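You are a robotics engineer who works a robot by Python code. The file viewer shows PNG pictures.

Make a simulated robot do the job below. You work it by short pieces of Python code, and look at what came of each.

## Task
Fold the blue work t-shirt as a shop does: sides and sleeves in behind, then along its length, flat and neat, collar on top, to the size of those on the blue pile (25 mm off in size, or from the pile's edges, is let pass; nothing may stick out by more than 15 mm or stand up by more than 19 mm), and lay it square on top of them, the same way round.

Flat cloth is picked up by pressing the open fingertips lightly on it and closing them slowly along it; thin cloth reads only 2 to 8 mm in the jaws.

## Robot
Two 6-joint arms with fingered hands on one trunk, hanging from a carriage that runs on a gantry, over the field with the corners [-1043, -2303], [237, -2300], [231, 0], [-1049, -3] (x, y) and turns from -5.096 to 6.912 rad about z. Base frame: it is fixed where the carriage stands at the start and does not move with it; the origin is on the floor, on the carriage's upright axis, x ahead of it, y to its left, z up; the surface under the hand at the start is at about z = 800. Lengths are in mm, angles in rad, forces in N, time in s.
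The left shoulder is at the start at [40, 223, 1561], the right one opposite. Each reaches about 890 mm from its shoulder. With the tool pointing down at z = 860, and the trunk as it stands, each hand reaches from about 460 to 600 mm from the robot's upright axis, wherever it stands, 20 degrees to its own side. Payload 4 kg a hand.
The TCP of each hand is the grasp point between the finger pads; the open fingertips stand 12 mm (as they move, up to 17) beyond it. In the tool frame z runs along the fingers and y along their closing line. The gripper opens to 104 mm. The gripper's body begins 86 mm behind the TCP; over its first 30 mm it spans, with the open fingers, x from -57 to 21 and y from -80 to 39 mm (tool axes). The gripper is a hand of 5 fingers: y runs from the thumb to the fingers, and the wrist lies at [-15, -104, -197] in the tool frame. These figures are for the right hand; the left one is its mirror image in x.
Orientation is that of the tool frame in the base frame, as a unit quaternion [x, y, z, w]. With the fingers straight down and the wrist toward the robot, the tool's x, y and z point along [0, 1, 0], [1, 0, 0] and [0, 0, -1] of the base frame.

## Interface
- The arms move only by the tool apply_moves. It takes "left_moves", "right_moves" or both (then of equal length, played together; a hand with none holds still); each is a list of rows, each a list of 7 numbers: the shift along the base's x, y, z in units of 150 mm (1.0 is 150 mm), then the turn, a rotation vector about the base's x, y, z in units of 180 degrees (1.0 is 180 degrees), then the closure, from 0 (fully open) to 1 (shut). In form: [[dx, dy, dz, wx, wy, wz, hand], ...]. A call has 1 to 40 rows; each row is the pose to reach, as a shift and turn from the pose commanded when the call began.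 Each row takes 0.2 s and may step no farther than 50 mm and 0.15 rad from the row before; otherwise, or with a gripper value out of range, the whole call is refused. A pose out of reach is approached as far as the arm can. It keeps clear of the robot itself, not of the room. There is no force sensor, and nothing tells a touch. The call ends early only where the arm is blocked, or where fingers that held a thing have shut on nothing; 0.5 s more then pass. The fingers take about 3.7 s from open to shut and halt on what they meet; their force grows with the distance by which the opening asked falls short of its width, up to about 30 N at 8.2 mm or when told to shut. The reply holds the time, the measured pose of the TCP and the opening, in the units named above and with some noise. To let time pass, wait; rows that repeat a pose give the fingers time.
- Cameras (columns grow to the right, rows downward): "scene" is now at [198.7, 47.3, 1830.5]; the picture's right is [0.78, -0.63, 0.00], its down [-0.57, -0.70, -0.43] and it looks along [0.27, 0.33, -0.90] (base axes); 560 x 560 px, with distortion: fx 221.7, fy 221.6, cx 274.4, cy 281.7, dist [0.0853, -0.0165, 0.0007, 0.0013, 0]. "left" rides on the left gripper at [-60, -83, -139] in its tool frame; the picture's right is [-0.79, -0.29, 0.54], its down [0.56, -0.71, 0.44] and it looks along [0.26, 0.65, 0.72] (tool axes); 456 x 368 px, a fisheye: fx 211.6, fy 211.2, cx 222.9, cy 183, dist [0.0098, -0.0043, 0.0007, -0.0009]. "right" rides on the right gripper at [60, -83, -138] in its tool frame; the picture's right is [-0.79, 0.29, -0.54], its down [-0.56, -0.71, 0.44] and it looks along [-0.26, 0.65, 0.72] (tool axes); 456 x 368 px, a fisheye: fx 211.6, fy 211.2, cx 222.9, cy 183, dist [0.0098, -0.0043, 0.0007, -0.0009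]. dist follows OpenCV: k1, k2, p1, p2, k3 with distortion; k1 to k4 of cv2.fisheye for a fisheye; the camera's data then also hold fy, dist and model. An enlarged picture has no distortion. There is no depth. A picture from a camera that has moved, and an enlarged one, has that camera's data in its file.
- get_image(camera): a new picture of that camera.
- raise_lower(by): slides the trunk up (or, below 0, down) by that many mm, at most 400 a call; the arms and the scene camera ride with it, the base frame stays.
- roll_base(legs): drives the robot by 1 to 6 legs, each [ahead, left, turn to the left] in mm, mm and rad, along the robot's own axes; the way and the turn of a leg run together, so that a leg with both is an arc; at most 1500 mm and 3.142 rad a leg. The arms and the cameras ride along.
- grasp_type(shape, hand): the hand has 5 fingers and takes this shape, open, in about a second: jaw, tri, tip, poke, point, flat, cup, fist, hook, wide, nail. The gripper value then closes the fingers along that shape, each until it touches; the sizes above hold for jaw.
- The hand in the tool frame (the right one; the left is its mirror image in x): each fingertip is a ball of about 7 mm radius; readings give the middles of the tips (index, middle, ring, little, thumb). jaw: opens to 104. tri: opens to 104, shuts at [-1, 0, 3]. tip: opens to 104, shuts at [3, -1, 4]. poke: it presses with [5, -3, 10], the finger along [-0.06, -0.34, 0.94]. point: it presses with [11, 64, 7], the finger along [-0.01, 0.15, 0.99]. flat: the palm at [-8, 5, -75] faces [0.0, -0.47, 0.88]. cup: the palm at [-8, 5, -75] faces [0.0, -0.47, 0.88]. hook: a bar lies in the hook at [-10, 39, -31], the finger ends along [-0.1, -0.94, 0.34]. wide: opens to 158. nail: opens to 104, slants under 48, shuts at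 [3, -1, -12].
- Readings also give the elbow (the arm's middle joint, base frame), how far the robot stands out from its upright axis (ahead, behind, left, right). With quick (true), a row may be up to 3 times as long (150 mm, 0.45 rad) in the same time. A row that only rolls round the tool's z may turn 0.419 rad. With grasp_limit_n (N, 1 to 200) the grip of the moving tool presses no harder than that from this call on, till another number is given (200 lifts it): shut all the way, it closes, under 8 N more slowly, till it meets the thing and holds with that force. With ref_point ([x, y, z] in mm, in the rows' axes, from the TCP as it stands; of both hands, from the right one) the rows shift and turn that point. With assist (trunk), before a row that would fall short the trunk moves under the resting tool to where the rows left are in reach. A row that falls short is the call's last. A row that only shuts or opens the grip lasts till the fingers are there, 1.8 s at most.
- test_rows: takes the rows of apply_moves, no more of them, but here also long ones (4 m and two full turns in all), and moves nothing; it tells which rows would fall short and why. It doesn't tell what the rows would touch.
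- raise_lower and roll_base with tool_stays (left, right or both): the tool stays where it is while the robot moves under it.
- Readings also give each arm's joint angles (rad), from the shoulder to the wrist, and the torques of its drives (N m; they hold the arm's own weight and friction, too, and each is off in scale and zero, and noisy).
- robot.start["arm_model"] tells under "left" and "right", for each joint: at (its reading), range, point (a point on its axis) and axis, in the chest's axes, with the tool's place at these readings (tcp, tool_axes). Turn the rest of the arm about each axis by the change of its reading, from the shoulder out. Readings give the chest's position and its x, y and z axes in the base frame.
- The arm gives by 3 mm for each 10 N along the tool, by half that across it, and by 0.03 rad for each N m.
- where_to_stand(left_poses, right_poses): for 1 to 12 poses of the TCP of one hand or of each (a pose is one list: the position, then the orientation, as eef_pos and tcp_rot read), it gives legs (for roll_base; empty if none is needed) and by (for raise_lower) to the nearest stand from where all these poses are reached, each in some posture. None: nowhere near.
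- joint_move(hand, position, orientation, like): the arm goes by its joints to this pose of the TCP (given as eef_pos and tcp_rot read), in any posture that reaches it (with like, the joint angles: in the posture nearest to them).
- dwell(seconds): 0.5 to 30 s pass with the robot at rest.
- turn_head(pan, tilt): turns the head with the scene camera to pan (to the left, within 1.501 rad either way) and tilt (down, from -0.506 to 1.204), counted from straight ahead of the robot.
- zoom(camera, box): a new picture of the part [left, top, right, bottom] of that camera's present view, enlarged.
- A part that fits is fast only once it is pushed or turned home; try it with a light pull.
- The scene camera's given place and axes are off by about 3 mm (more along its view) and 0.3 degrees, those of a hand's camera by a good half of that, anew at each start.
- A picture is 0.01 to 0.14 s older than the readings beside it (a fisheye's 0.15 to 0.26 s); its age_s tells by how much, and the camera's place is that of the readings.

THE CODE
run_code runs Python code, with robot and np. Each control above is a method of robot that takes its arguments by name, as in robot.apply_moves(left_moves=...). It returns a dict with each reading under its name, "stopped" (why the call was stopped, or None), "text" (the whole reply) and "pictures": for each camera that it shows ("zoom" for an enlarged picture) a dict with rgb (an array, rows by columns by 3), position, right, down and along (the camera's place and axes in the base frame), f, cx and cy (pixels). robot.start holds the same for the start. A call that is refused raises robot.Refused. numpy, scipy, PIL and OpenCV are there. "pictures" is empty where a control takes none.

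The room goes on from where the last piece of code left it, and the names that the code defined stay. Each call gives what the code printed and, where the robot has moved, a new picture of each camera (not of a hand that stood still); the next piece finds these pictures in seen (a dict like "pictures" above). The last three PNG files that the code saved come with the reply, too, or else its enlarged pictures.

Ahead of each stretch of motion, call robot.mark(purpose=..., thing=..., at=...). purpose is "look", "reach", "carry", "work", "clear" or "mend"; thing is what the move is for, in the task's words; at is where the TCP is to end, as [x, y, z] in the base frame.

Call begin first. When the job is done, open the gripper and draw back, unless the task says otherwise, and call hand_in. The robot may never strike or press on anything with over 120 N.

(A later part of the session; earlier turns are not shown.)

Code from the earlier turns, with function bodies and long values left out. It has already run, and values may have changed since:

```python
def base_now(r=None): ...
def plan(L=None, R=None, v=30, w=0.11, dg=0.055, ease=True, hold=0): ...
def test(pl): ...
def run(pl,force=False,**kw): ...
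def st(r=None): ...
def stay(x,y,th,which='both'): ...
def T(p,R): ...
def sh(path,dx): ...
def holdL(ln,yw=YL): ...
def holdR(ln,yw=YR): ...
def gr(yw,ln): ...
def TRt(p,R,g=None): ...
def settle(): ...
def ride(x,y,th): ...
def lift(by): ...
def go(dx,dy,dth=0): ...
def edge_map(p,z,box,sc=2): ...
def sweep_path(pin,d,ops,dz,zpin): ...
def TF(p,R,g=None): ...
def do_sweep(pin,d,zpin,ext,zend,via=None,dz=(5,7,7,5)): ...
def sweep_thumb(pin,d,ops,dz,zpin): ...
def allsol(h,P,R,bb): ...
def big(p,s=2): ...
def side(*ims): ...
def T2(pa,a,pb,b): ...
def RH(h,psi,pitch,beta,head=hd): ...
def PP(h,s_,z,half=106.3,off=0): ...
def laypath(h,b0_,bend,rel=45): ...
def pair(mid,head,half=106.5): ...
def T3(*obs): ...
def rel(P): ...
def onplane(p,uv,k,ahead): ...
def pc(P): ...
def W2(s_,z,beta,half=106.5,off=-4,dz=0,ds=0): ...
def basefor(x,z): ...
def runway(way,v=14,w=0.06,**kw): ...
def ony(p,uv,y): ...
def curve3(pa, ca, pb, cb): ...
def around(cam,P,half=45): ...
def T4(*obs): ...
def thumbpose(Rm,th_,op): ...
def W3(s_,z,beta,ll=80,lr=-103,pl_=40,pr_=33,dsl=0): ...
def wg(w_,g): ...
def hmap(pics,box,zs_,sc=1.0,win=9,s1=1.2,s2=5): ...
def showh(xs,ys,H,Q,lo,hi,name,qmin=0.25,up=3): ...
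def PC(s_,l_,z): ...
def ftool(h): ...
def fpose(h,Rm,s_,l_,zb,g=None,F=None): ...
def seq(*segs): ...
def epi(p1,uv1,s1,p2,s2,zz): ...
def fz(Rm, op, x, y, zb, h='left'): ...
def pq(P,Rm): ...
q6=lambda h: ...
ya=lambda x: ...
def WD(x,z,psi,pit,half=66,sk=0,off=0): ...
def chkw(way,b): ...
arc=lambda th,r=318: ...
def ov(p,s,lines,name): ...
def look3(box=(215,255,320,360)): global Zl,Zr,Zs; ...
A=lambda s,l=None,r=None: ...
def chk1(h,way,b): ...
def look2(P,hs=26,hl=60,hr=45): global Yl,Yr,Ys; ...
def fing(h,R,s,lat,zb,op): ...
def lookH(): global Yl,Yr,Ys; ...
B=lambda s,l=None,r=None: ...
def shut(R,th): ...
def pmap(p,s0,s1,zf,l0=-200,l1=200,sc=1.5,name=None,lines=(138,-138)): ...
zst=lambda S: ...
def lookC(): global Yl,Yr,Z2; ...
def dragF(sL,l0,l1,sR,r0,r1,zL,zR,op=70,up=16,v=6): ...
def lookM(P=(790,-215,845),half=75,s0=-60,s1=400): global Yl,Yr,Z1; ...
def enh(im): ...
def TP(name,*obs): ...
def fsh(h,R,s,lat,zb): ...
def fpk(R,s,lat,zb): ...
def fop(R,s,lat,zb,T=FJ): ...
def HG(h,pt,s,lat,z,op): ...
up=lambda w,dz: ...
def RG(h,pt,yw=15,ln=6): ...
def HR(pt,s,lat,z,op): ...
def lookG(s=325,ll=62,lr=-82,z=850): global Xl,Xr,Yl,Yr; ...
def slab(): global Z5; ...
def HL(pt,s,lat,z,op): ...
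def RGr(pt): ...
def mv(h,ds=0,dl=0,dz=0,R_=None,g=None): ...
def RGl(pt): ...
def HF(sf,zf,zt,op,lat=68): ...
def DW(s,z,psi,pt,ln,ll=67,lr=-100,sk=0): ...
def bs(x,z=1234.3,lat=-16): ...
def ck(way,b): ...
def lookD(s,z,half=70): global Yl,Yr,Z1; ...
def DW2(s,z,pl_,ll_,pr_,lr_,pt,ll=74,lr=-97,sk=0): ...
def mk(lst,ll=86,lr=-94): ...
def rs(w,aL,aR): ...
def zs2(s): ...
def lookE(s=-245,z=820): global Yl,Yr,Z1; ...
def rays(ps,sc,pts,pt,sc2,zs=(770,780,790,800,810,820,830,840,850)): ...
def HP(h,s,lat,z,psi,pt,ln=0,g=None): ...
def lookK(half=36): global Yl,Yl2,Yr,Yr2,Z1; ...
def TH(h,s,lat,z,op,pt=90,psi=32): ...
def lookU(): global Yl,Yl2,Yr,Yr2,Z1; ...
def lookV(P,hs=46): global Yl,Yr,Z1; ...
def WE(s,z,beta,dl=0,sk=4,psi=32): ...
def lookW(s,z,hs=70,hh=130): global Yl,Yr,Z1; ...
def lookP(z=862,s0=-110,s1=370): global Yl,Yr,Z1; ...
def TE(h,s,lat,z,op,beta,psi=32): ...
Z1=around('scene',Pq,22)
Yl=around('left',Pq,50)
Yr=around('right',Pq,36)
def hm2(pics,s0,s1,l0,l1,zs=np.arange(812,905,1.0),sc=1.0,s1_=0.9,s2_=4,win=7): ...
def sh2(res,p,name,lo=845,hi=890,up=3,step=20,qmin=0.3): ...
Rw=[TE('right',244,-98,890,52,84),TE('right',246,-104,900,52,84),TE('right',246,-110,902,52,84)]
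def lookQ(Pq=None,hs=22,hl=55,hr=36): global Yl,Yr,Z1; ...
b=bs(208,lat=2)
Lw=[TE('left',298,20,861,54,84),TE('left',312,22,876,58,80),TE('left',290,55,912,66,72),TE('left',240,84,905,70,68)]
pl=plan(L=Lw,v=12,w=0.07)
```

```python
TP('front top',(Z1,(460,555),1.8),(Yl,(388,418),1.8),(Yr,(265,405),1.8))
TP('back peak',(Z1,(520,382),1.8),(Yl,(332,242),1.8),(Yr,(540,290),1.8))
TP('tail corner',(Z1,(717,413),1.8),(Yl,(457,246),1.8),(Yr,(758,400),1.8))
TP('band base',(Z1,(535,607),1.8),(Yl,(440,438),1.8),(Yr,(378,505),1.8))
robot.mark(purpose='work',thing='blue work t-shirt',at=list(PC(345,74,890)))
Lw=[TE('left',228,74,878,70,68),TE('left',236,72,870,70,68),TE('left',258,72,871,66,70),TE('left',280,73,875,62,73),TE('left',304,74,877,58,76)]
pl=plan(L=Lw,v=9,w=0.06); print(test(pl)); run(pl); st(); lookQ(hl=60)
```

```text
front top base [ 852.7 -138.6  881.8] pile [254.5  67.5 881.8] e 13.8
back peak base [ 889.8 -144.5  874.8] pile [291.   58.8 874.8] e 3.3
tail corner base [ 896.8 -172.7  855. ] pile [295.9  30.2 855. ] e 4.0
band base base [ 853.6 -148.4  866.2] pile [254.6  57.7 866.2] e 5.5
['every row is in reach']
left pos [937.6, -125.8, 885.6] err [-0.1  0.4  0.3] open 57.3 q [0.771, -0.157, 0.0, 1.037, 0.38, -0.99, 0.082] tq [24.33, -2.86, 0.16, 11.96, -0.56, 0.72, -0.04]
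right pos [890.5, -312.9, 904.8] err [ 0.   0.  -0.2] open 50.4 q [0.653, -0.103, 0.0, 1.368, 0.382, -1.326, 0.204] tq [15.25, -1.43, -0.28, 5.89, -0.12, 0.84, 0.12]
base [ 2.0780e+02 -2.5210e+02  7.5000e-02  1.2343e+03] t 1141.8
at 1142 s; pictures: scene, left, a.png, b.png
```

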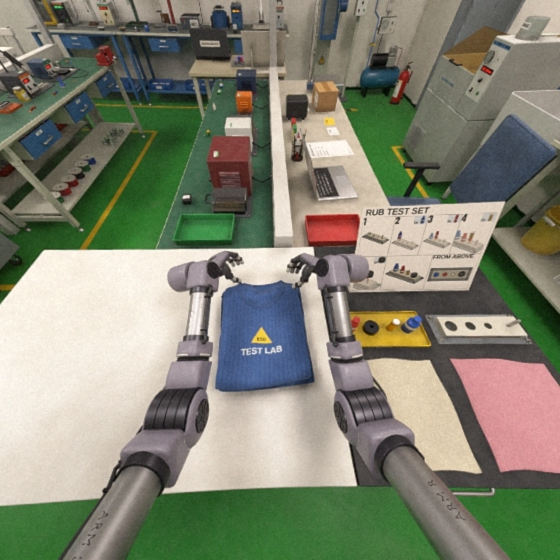

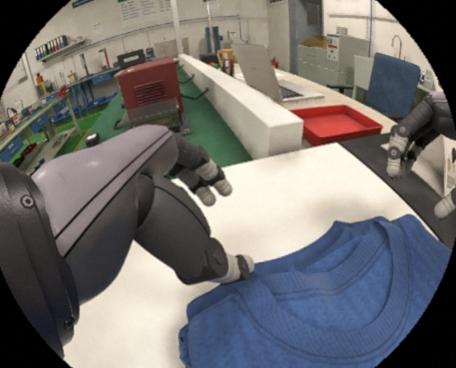

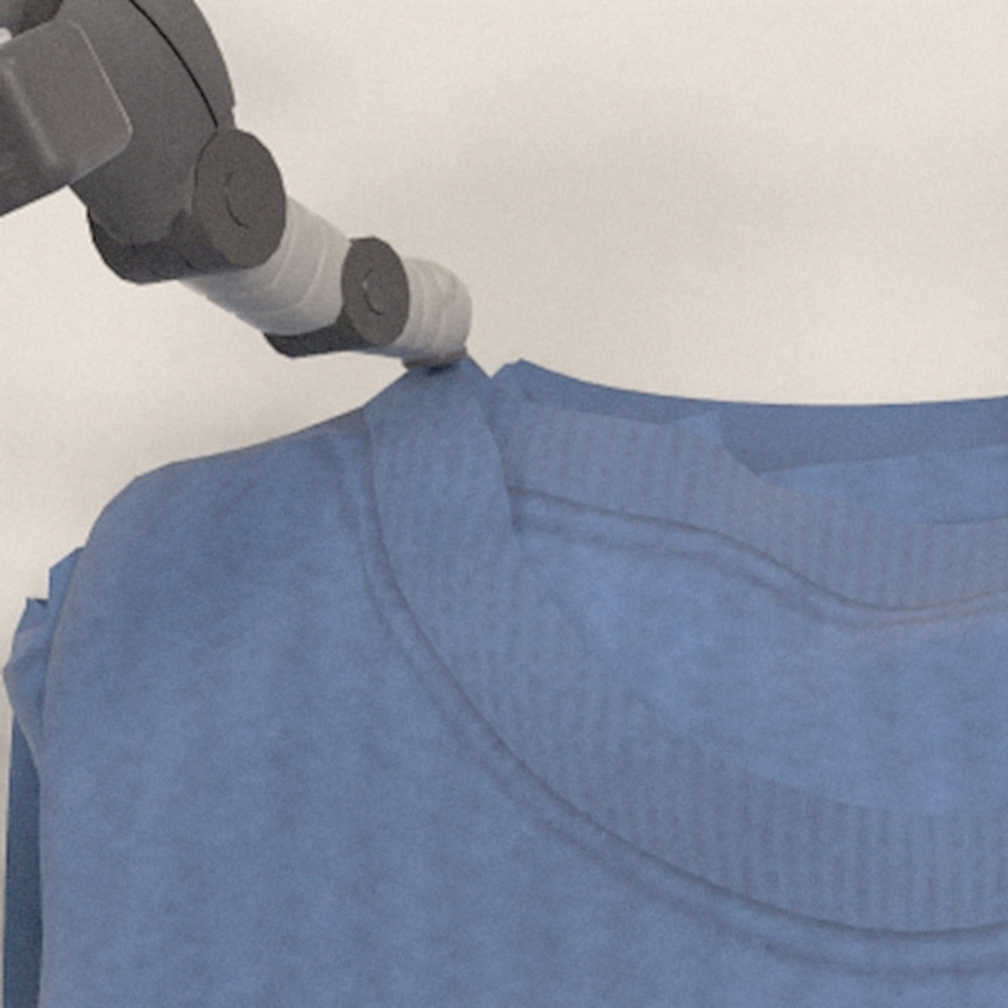

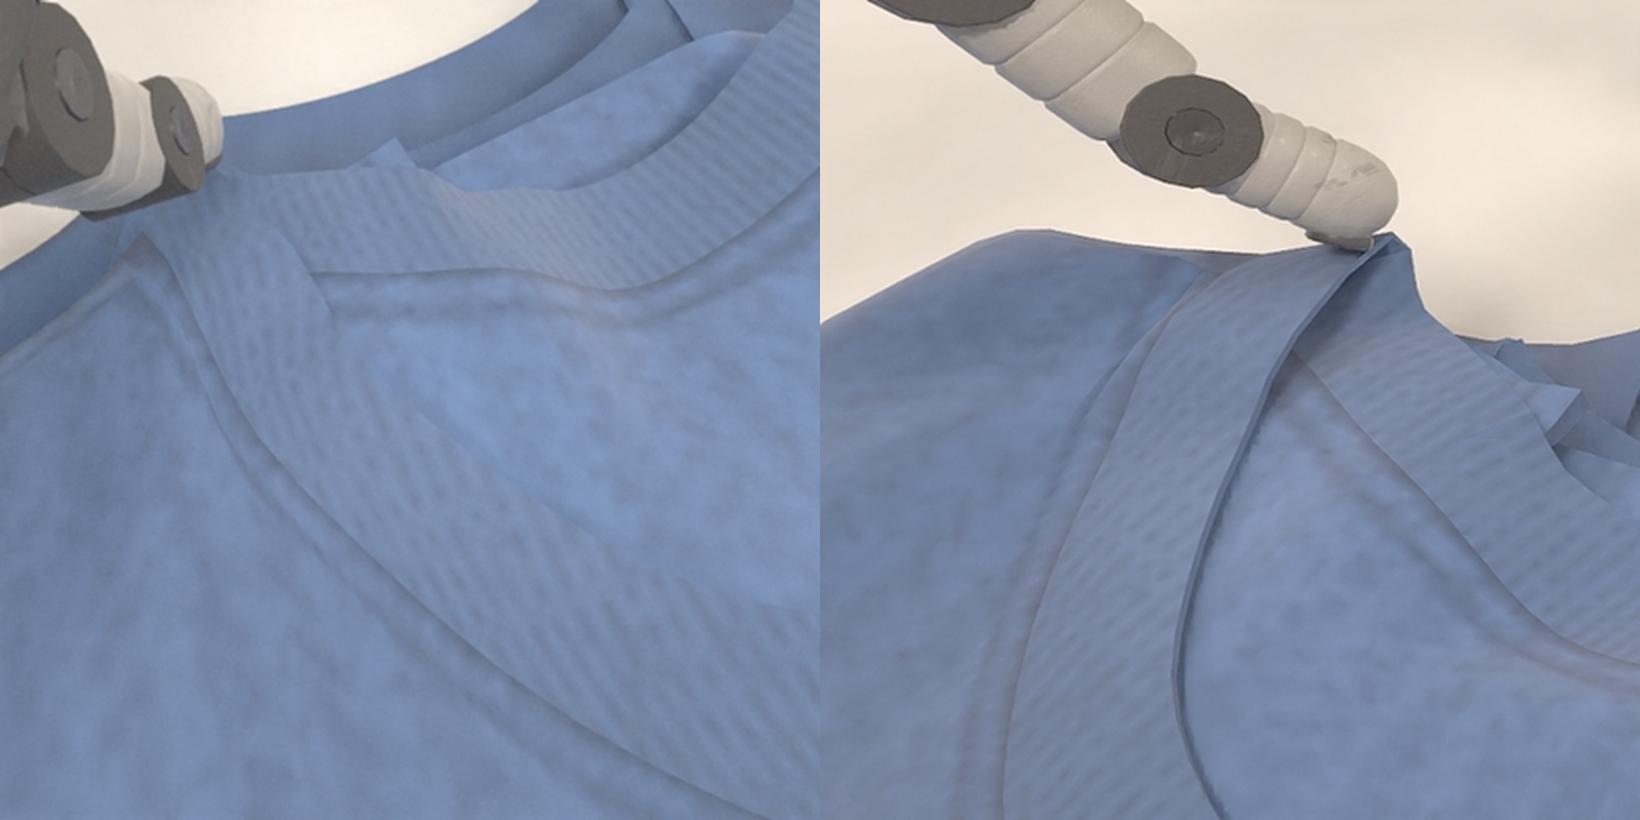

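```python
robot.mark(purpose='clear',thing='blue work t-shirt',at=list(PC(240,115,945)))
Lw=[TE('left',316,76,881,58,76),TE('left',305,92,915,56,80),TE('left',205,115,940,52,84)]
Rw=[TE('right',246,-110,905,52,84),TE('right',240,-112,920,52,84),TE('right',205,-115,940,52,84)]
pl=plan(L=Lw,R=Rw,v=16,w=0.07); print(test(pl)); run(pl); st()
Pq=PC(245,0,865)
A1=around('scene',Pq,52); A2=around('left',PC(250,10,865),95); A3=around('right',PC(250,-10,865),95)
res=hm2([A1,A2,A3],150,325,-155,155)
sh2(res,A1,'/tmp/c.png',up=4,step=10)
big(A1,2.2).save('/tmp/a.png'); side(big(A2,1.8),big(A3,1.8)).save('/tmp/b.png')
```

```text
['every row is in reach']
left pos [833.5, -92.5, 942.9] err [-0.2  0.2 -0.2] open 52.2 q [0.579, -0.124, 0.0, 1.627, 0.349, -1.497, 0.267] tq [21.96, -1.83, -0.01, 10.52, -0.25, 0.71, -0.06]
right pos [851.0, -321.5, 943.0] err [ 0.1 -0.  -0.1] open 50.4 q [0.583, -0.11, 0.0, 1.623, 0.365, -1.501, 0.267] tq [14.05, -1.43, -0.02, 5.57, -0.2, 0.76, 0.11]
base [ 2.0780e+02 -2.5220e+02  7.5000e-02  1.2343e+03] t 1144.4
at 1144 s; pictures: scene, right, left, c.png, a.png, b.png
```

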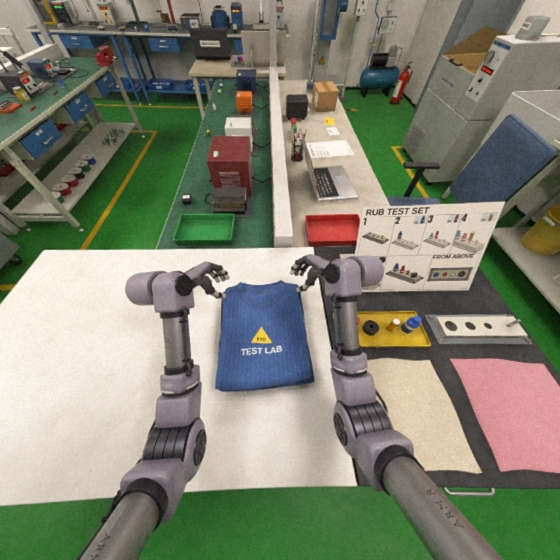

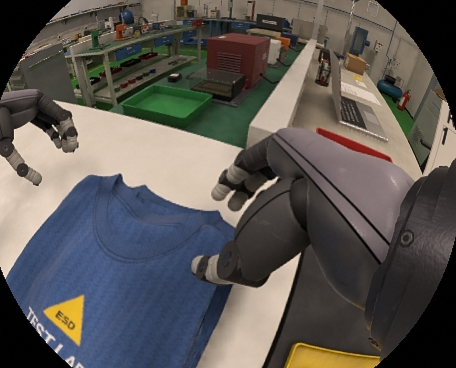

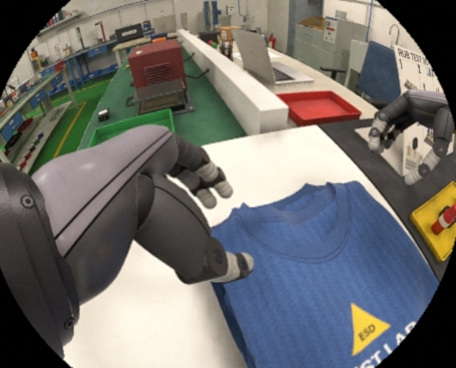

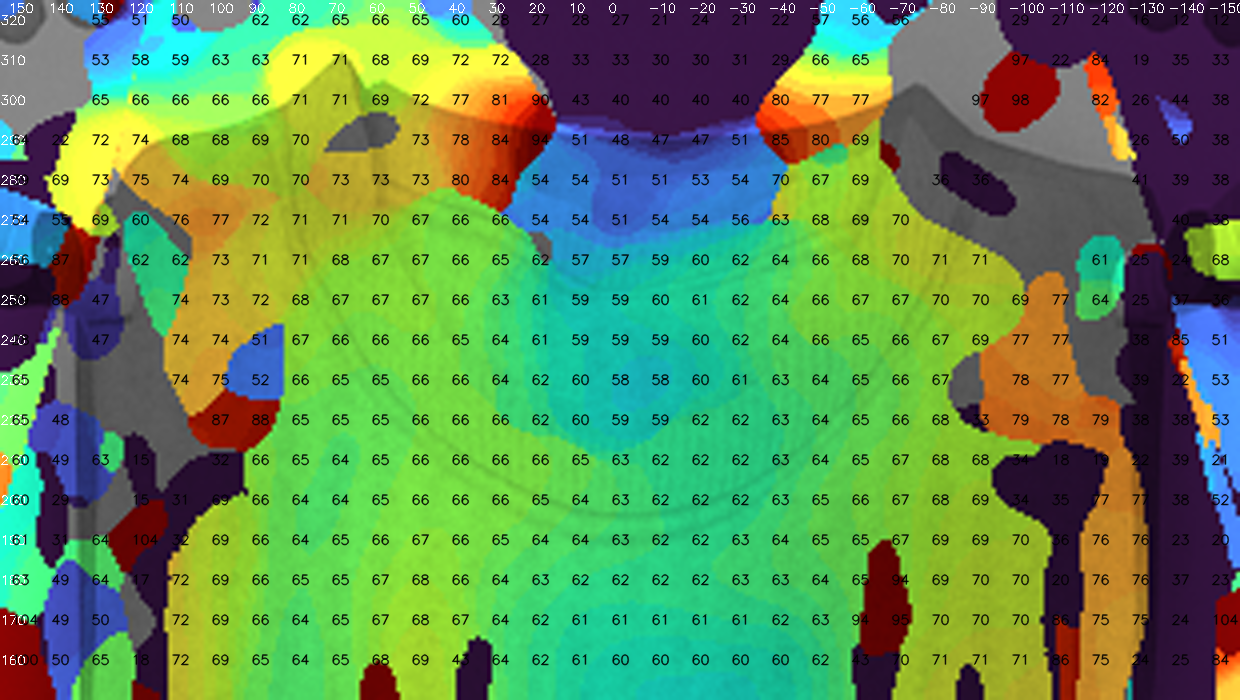

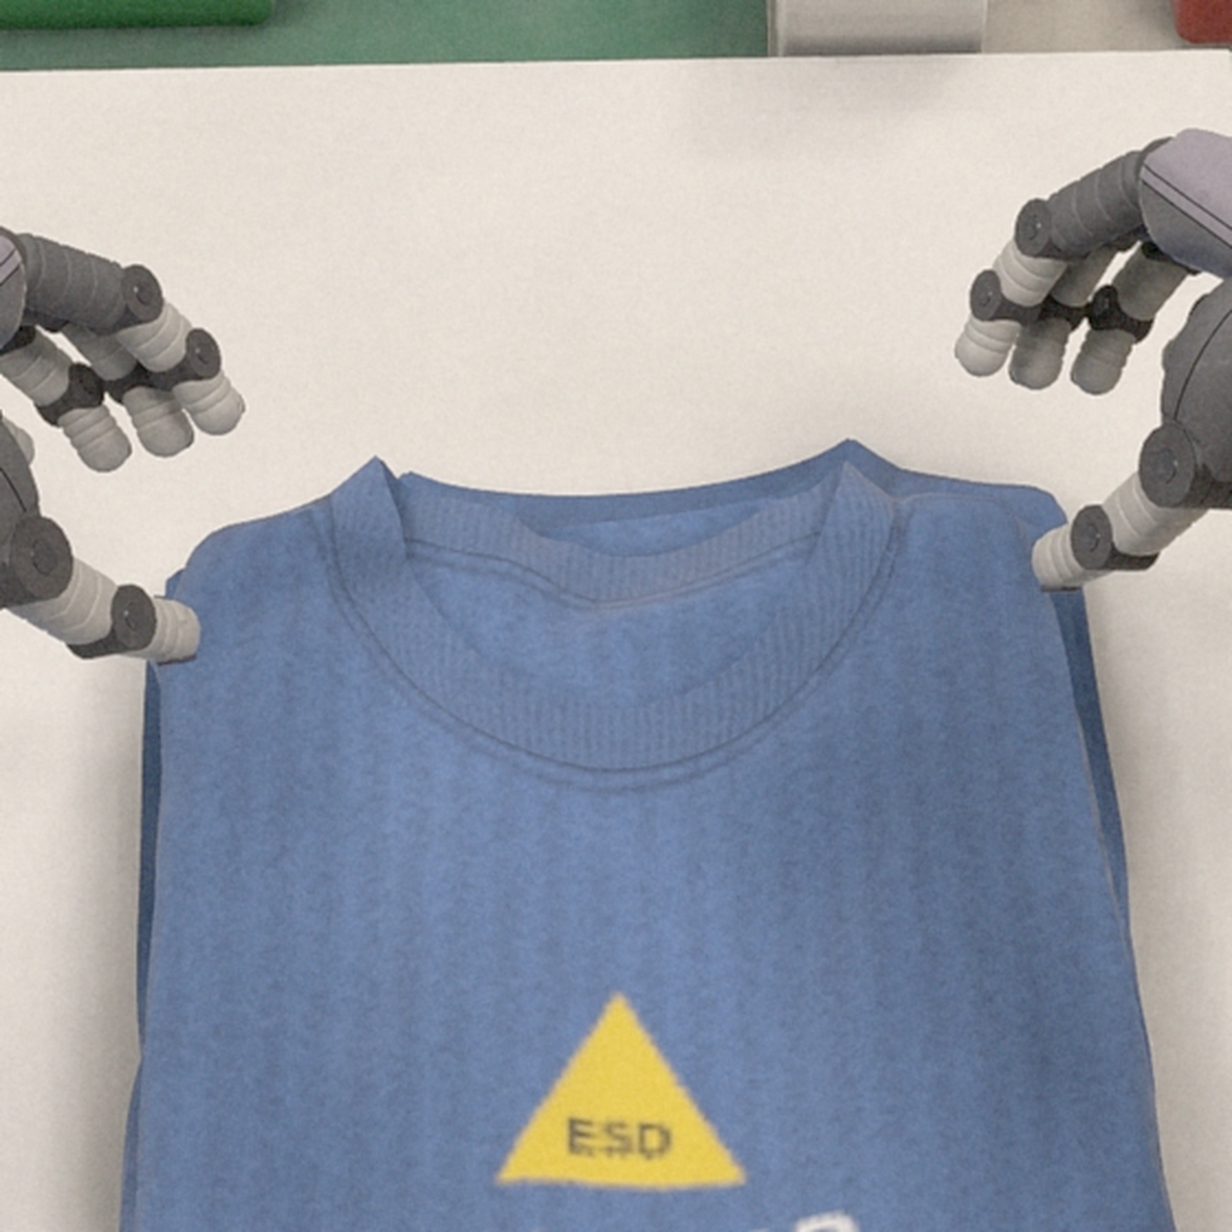

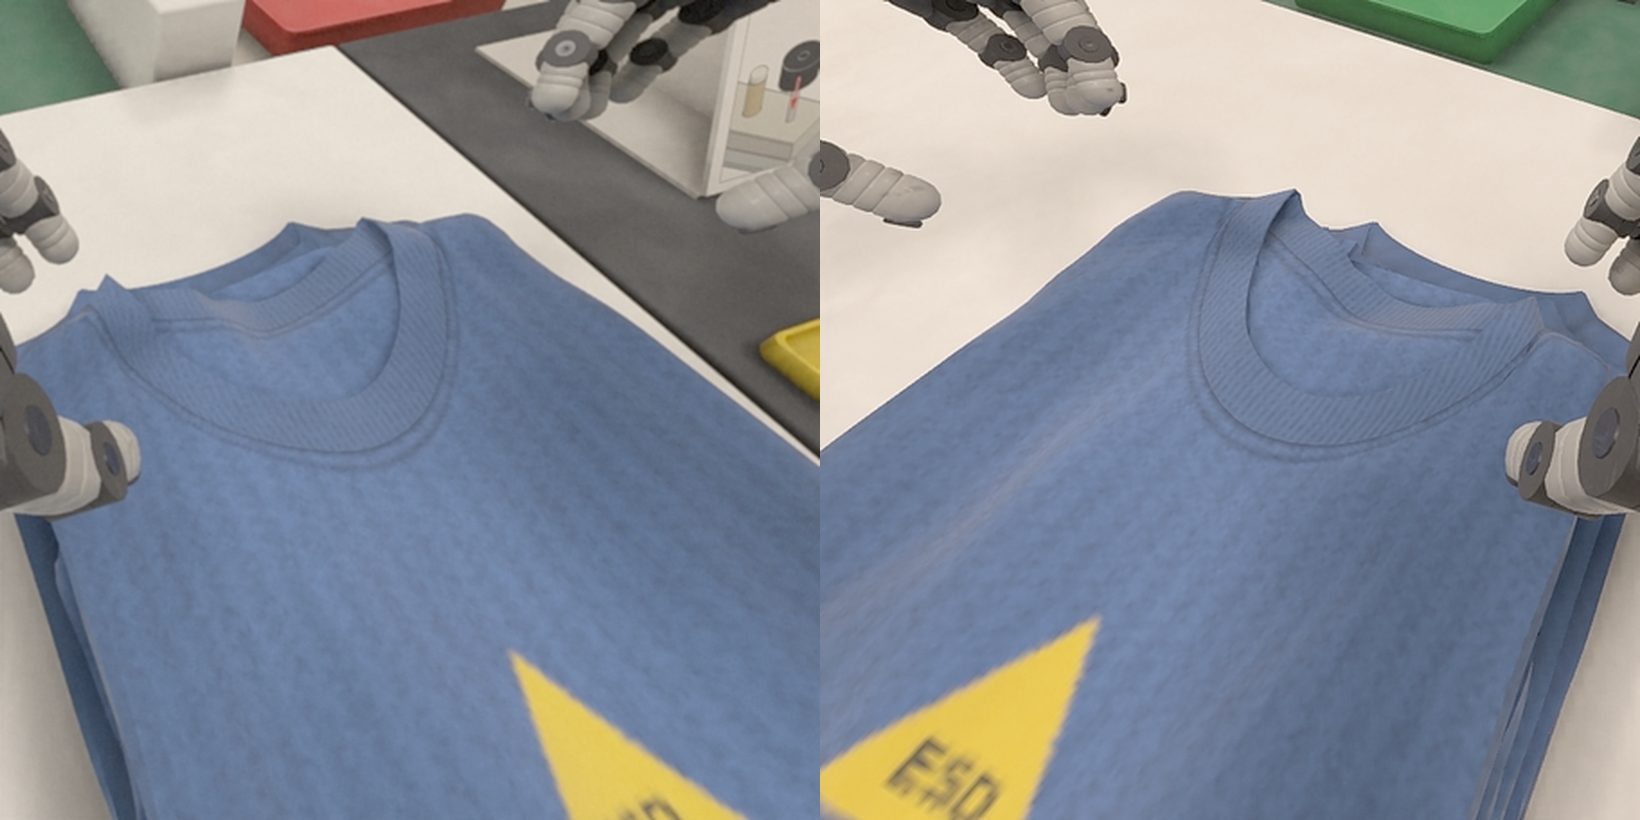

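```python
robot.mark(purpose='mend',thing='blue pile',at=list(PC(-20,78,872)))
b=bs(-95,lat=3); 
wp=[(TE('left',-75,90,890,85,55),TE('right',-75,-84,890,85,55)),(TE('left',-58,80,832,100,40),TE('right',-58,-72,832,100,40)),(TE('left',-7,76,831,100,40),TE('right',-7,-76,831,100,40))]
ck(wp,b)
for h,i in (('left',0),('right',1)):
    P,R_,_=wp[1][i]; sg=-1 if h=='left' else 1
    for nm,t in (('thumb',(0,-58,2)),('index',(11,56,3)),('ring',(-31,57,0)),('little',(-55,53,-18)),('wrist',(-15,-104,-197)),('cam',(60,-83,-138))):
        print(h,nm,np.round(pc(P+R_@np.array([t[0]*sg,t[1],t[2]])),0))
```

```text
left (-32,917) e0 q1 0.39 q2 -0.18 q4 1.63 q6 -0.90 | (-19,875) e0 q1 0.33 q2 -0.15 q4 1.48 q6 -0.56 | (32,874) e0 q1 0.50 q2 -0.12 q4 1.23 q6 -0.49
right (-32,917) e0 q1 0.39 q2 -0.18 q4 1.63 q6 -0.90 | (-19,875) e0 q1 0.33 q2 -0.15 q4 1.48 q6 -0.56 | (32,874) e0 q1 0.50 q2 -0.11 q4 1.24 q6 -0.50
left thumb [-59.  80. 833.]
left index [ 18.  64. 916.]
left ring [ 34. 102. 904.]
left little [ 31. 132. 905.]
left wrist [-200.  201.  919.]
left cam [-182.  105.  922.]
right thumb [-59. -72. 833.]
right index [ 18. -56. 916.]
right ring [ 34. -94. 904.]
right little [  31. -124.  905.]
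right wrist [-200. -193.  919.]
right cam [-182.  -97.  922.]
at 1144 s; pictures: none, as the robot has not moved
```

```python
bn=base_now(); go(b[0]-bn[0],b[1]-bn[1],0); st()
Pq=PC(60,0,860)
C1=around('scene',PC(110,0,860),70); C2=around('left',PC(20,10,860),100); C3=around('right',PC(20,-10,860),100)
print(pc(C2['position']))
res=hm2([C1,C2,C3],-60,160,-155,155)
sh2(res,C1,'/tmp/c.png',up=4,step=10)
side(big(C1,1.7),pmap(C1,-90,370,850,sc=2.0)).save('/tmp/a.png'); side(big(C2,1.8),big(C3,1.8)).save('/tmp/b.png')
```

```text
left pos [532.7, -117.3, 942.6] err [0. 0. 0.] open 52.0 q [0.581, -0.122, 0.0, 1.625, 0.349, -1.497, 0.267] tq [21.08, -1.61, 0.11, 11.08, -0.36, 0.84, -0.04]
right pos [548.9, -346.3, 942.6] err [0. 0. 0.] open 50.4 q [0.583, -0.11, 0.0, 1.625, 0.365, -1.503, 0.267] tq [13.3, -2.22, -0.38, 6.76, -0.22, 0.89, 0.17]
base [-9.3700e+01 -2.7420e+02  7.0000e-02  1.2343e+03] t 1146.8
[-147.8  139.5 1090.8]
at 1147 s; pictures: scene, right, left, c.png, a.png, b.png
```

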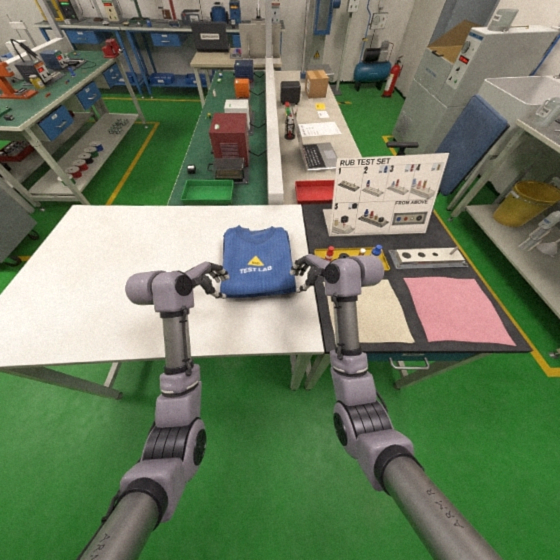

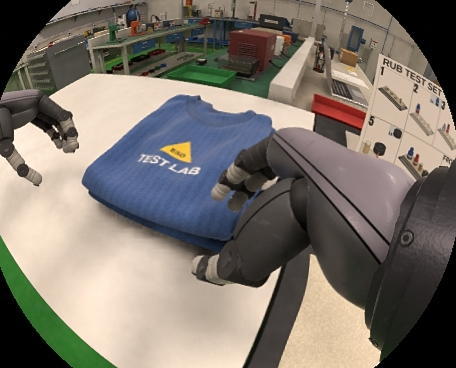

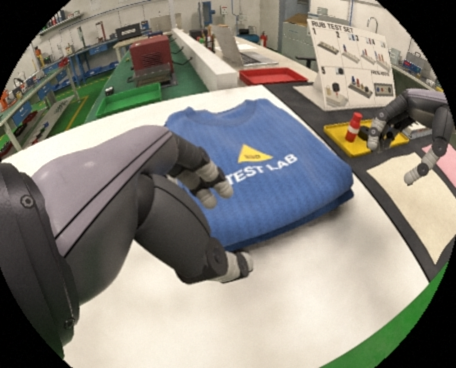

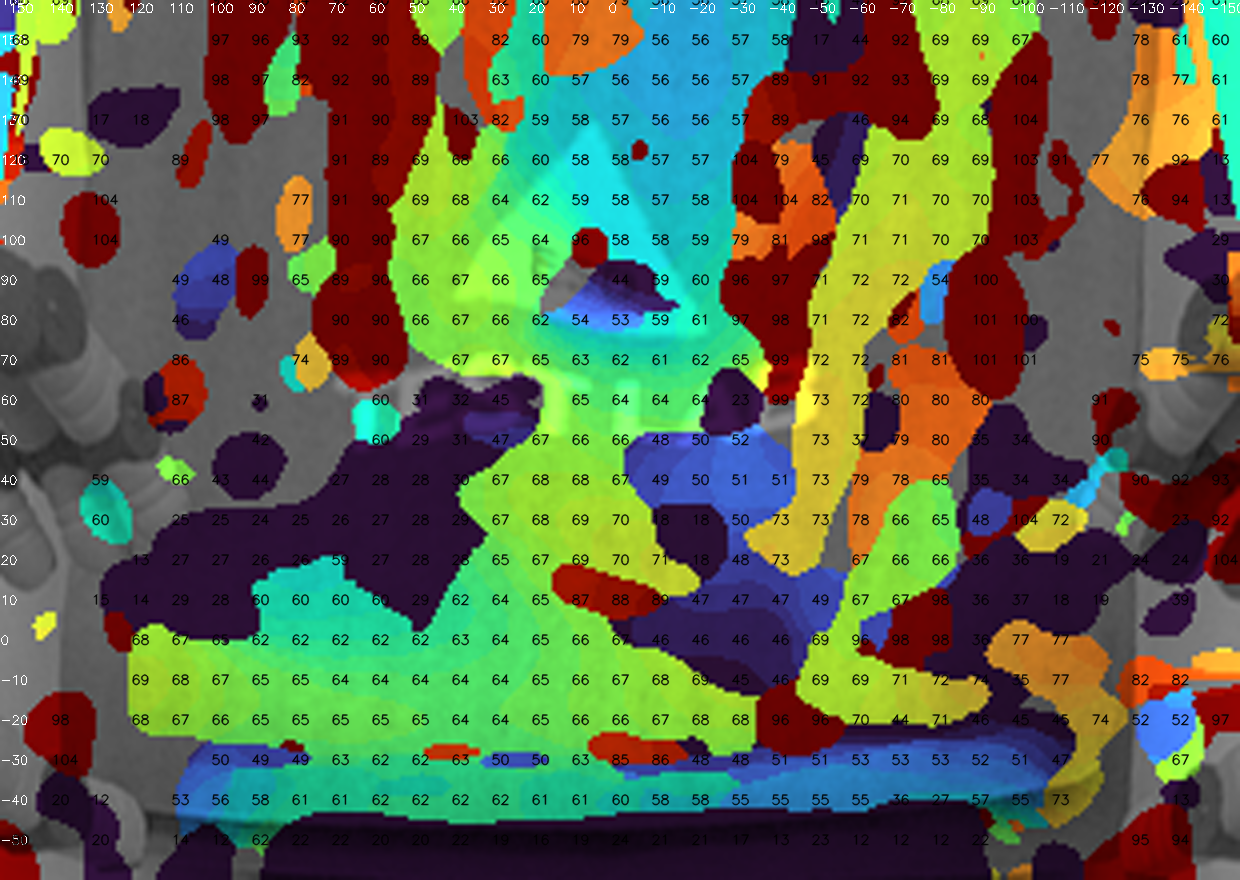

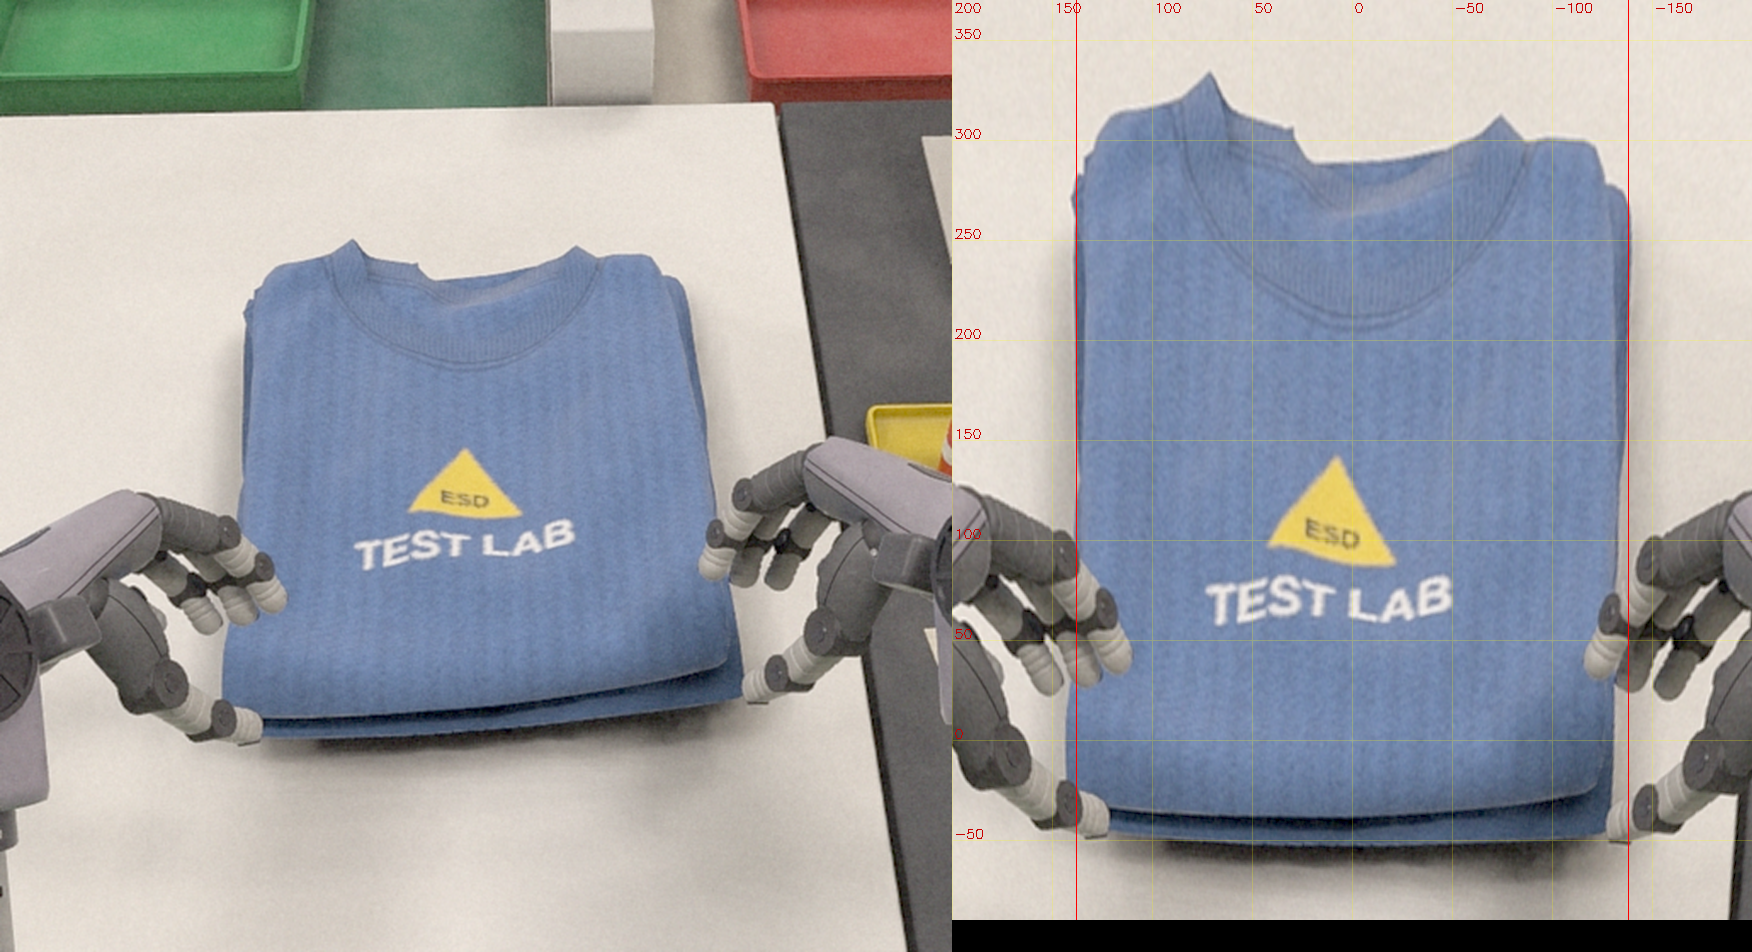

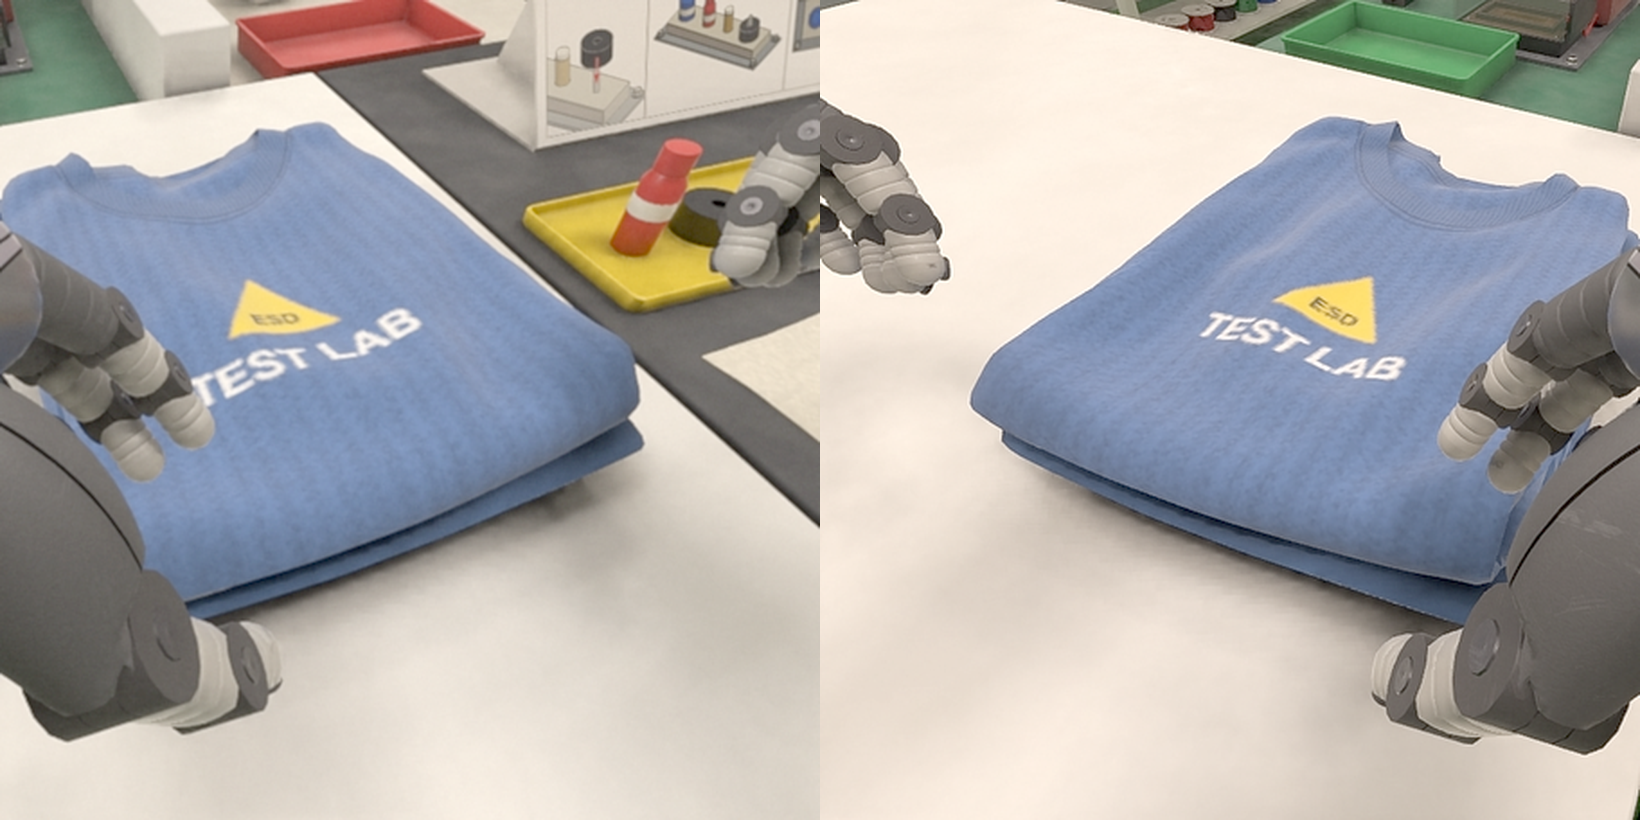

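```python
pl=plan(L=[w[0] for w in wp[:2]],R=[w[1] for w in wp[:2]],v=16,w=0.1); print(test(pl)); run(pl); st()
Z1=around('scene',PC(-20,0,835),52); Yl=around('left',PC(-20,-60,835),60); Yr=around('right',PC(-20,60,835),60)
big(Z1,2.0).save('/tmp/a.png'); side(big(Yl,1.8),big(Yr,1.8)).save('/tmp/b.png')
```

```text
['every row is in reach']
left pos [579.2, -148.5, 874.5] err [-0.3 -0.2 -0.2] open 96.1 q [0.326, -0.147, 0.0, 1.494, 0.838, -0.559, -0.592] tq [18.18, -3.1, 0.16, 12.6, -0.2, 0.57, 0.01]
right pos [590.6, -296.6, 875.1] err [-0.  -0.   0.4] open 96.8 q [0.332, -0.161, 0.0, 1.485, 0.834, -0.559, -0.599] tq [11.5, -3.81, -0.3, 6.93, 0.06, 0.66, 0.1]
base [-9.3800e+01 -2.7420e+02  7.0000e-02  1.2343e+03] t 1149.2
at 1149 s; pictures: scene, right, left, a.png, b.png
```

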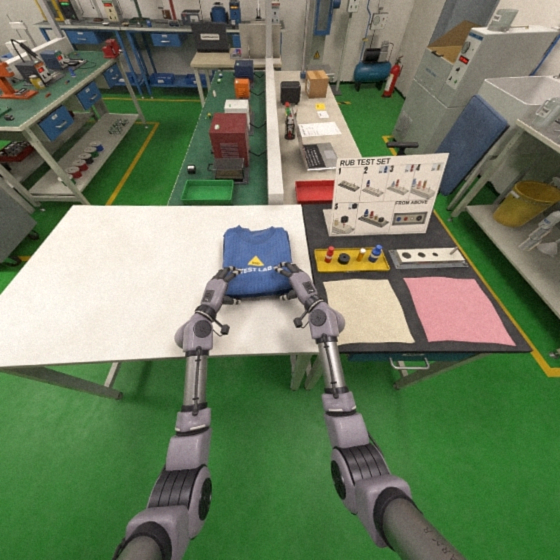

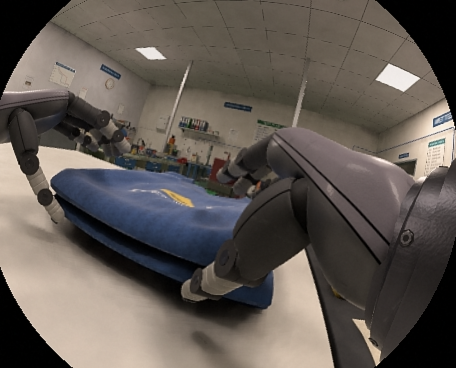

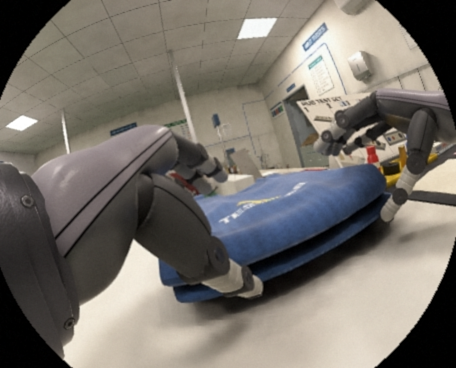

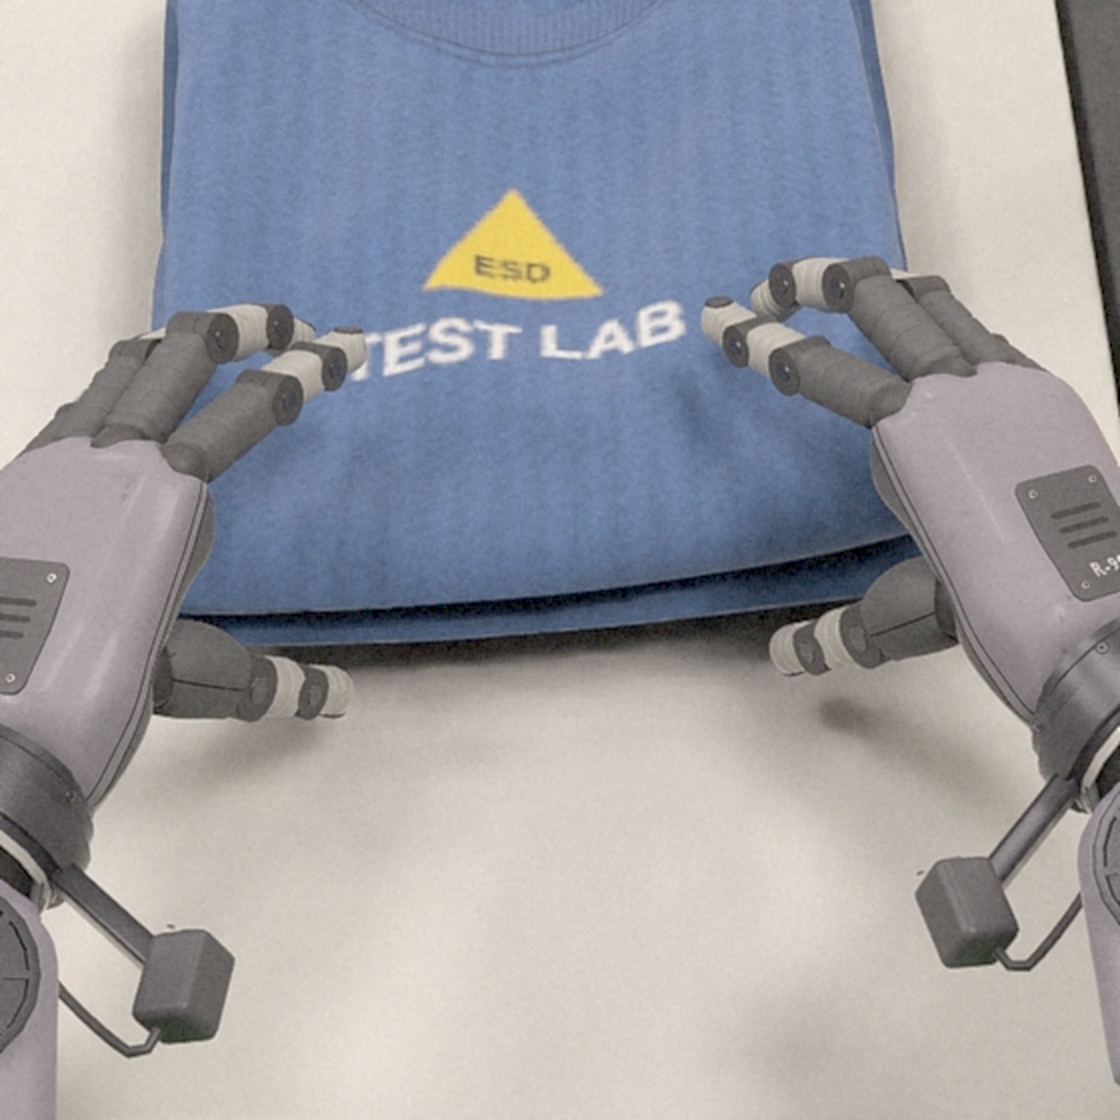

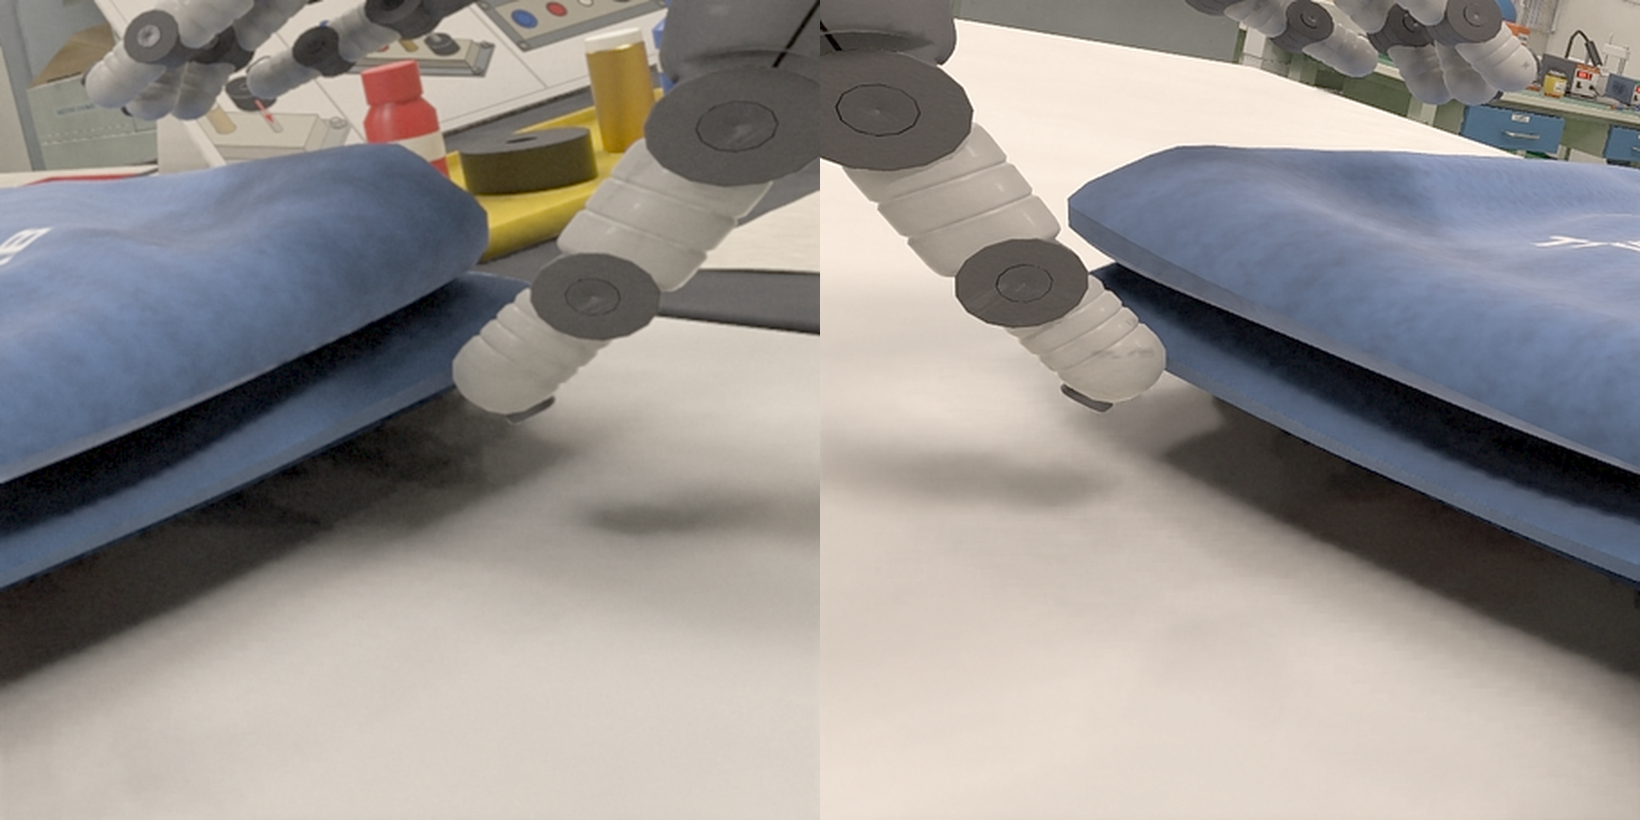

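```python
def slabm():
    global Z1,Yl,Yr
    Z1=around('scene',PC(130,0,850),72)
    side(big(Z1,1.7),pmap(Z1,-90,380,835,sc=2.0)).save('/tmp/a.png')
    Yl=around('left',PC(0,-60,835),60); Yr=around('right',PC(0,60,835),60)
    side(big(Yl,1.8),big(Yr,1.8)).save('/tmp/b.png')
slabm(); im0=pmap(Z1,-90,380,835,sc=2.0); im0.save('/tmp/c.png')
runway([(TE('left',-24,78,832,100,40),TE('right',-24,-74,832,100,40))],v=5,w=0.06); st(); slabm()
```

```text
left pos [613.7, -147.8, 875.3] err [ 0.2 -0.1  0.6] open 96.8 q [0.44, -0.129, 0.0, 1.337, 0.899, -0.522, -0.641] tq [21.65, -3.01, 0.02, 12.58, 0.01, 0.8, -0.03]
right pos [625.2, -296.1, 875.3] err [ 0.5 -0.1  0.6] open 94.8 q [0.445, -0.133, 0.0, 1.328, 0.909, -0.522, -0.651] tq [13.63, -3.0, 0.01, 6.41, 0.05, 0.76, 0.17]
base [-9.4000e+01 -2.7420e+02  7.0000e-02  1.2343e+03] t 1152.0
at 1153 s; pictures: scene, right, left, c.png, a.png, b.png
```

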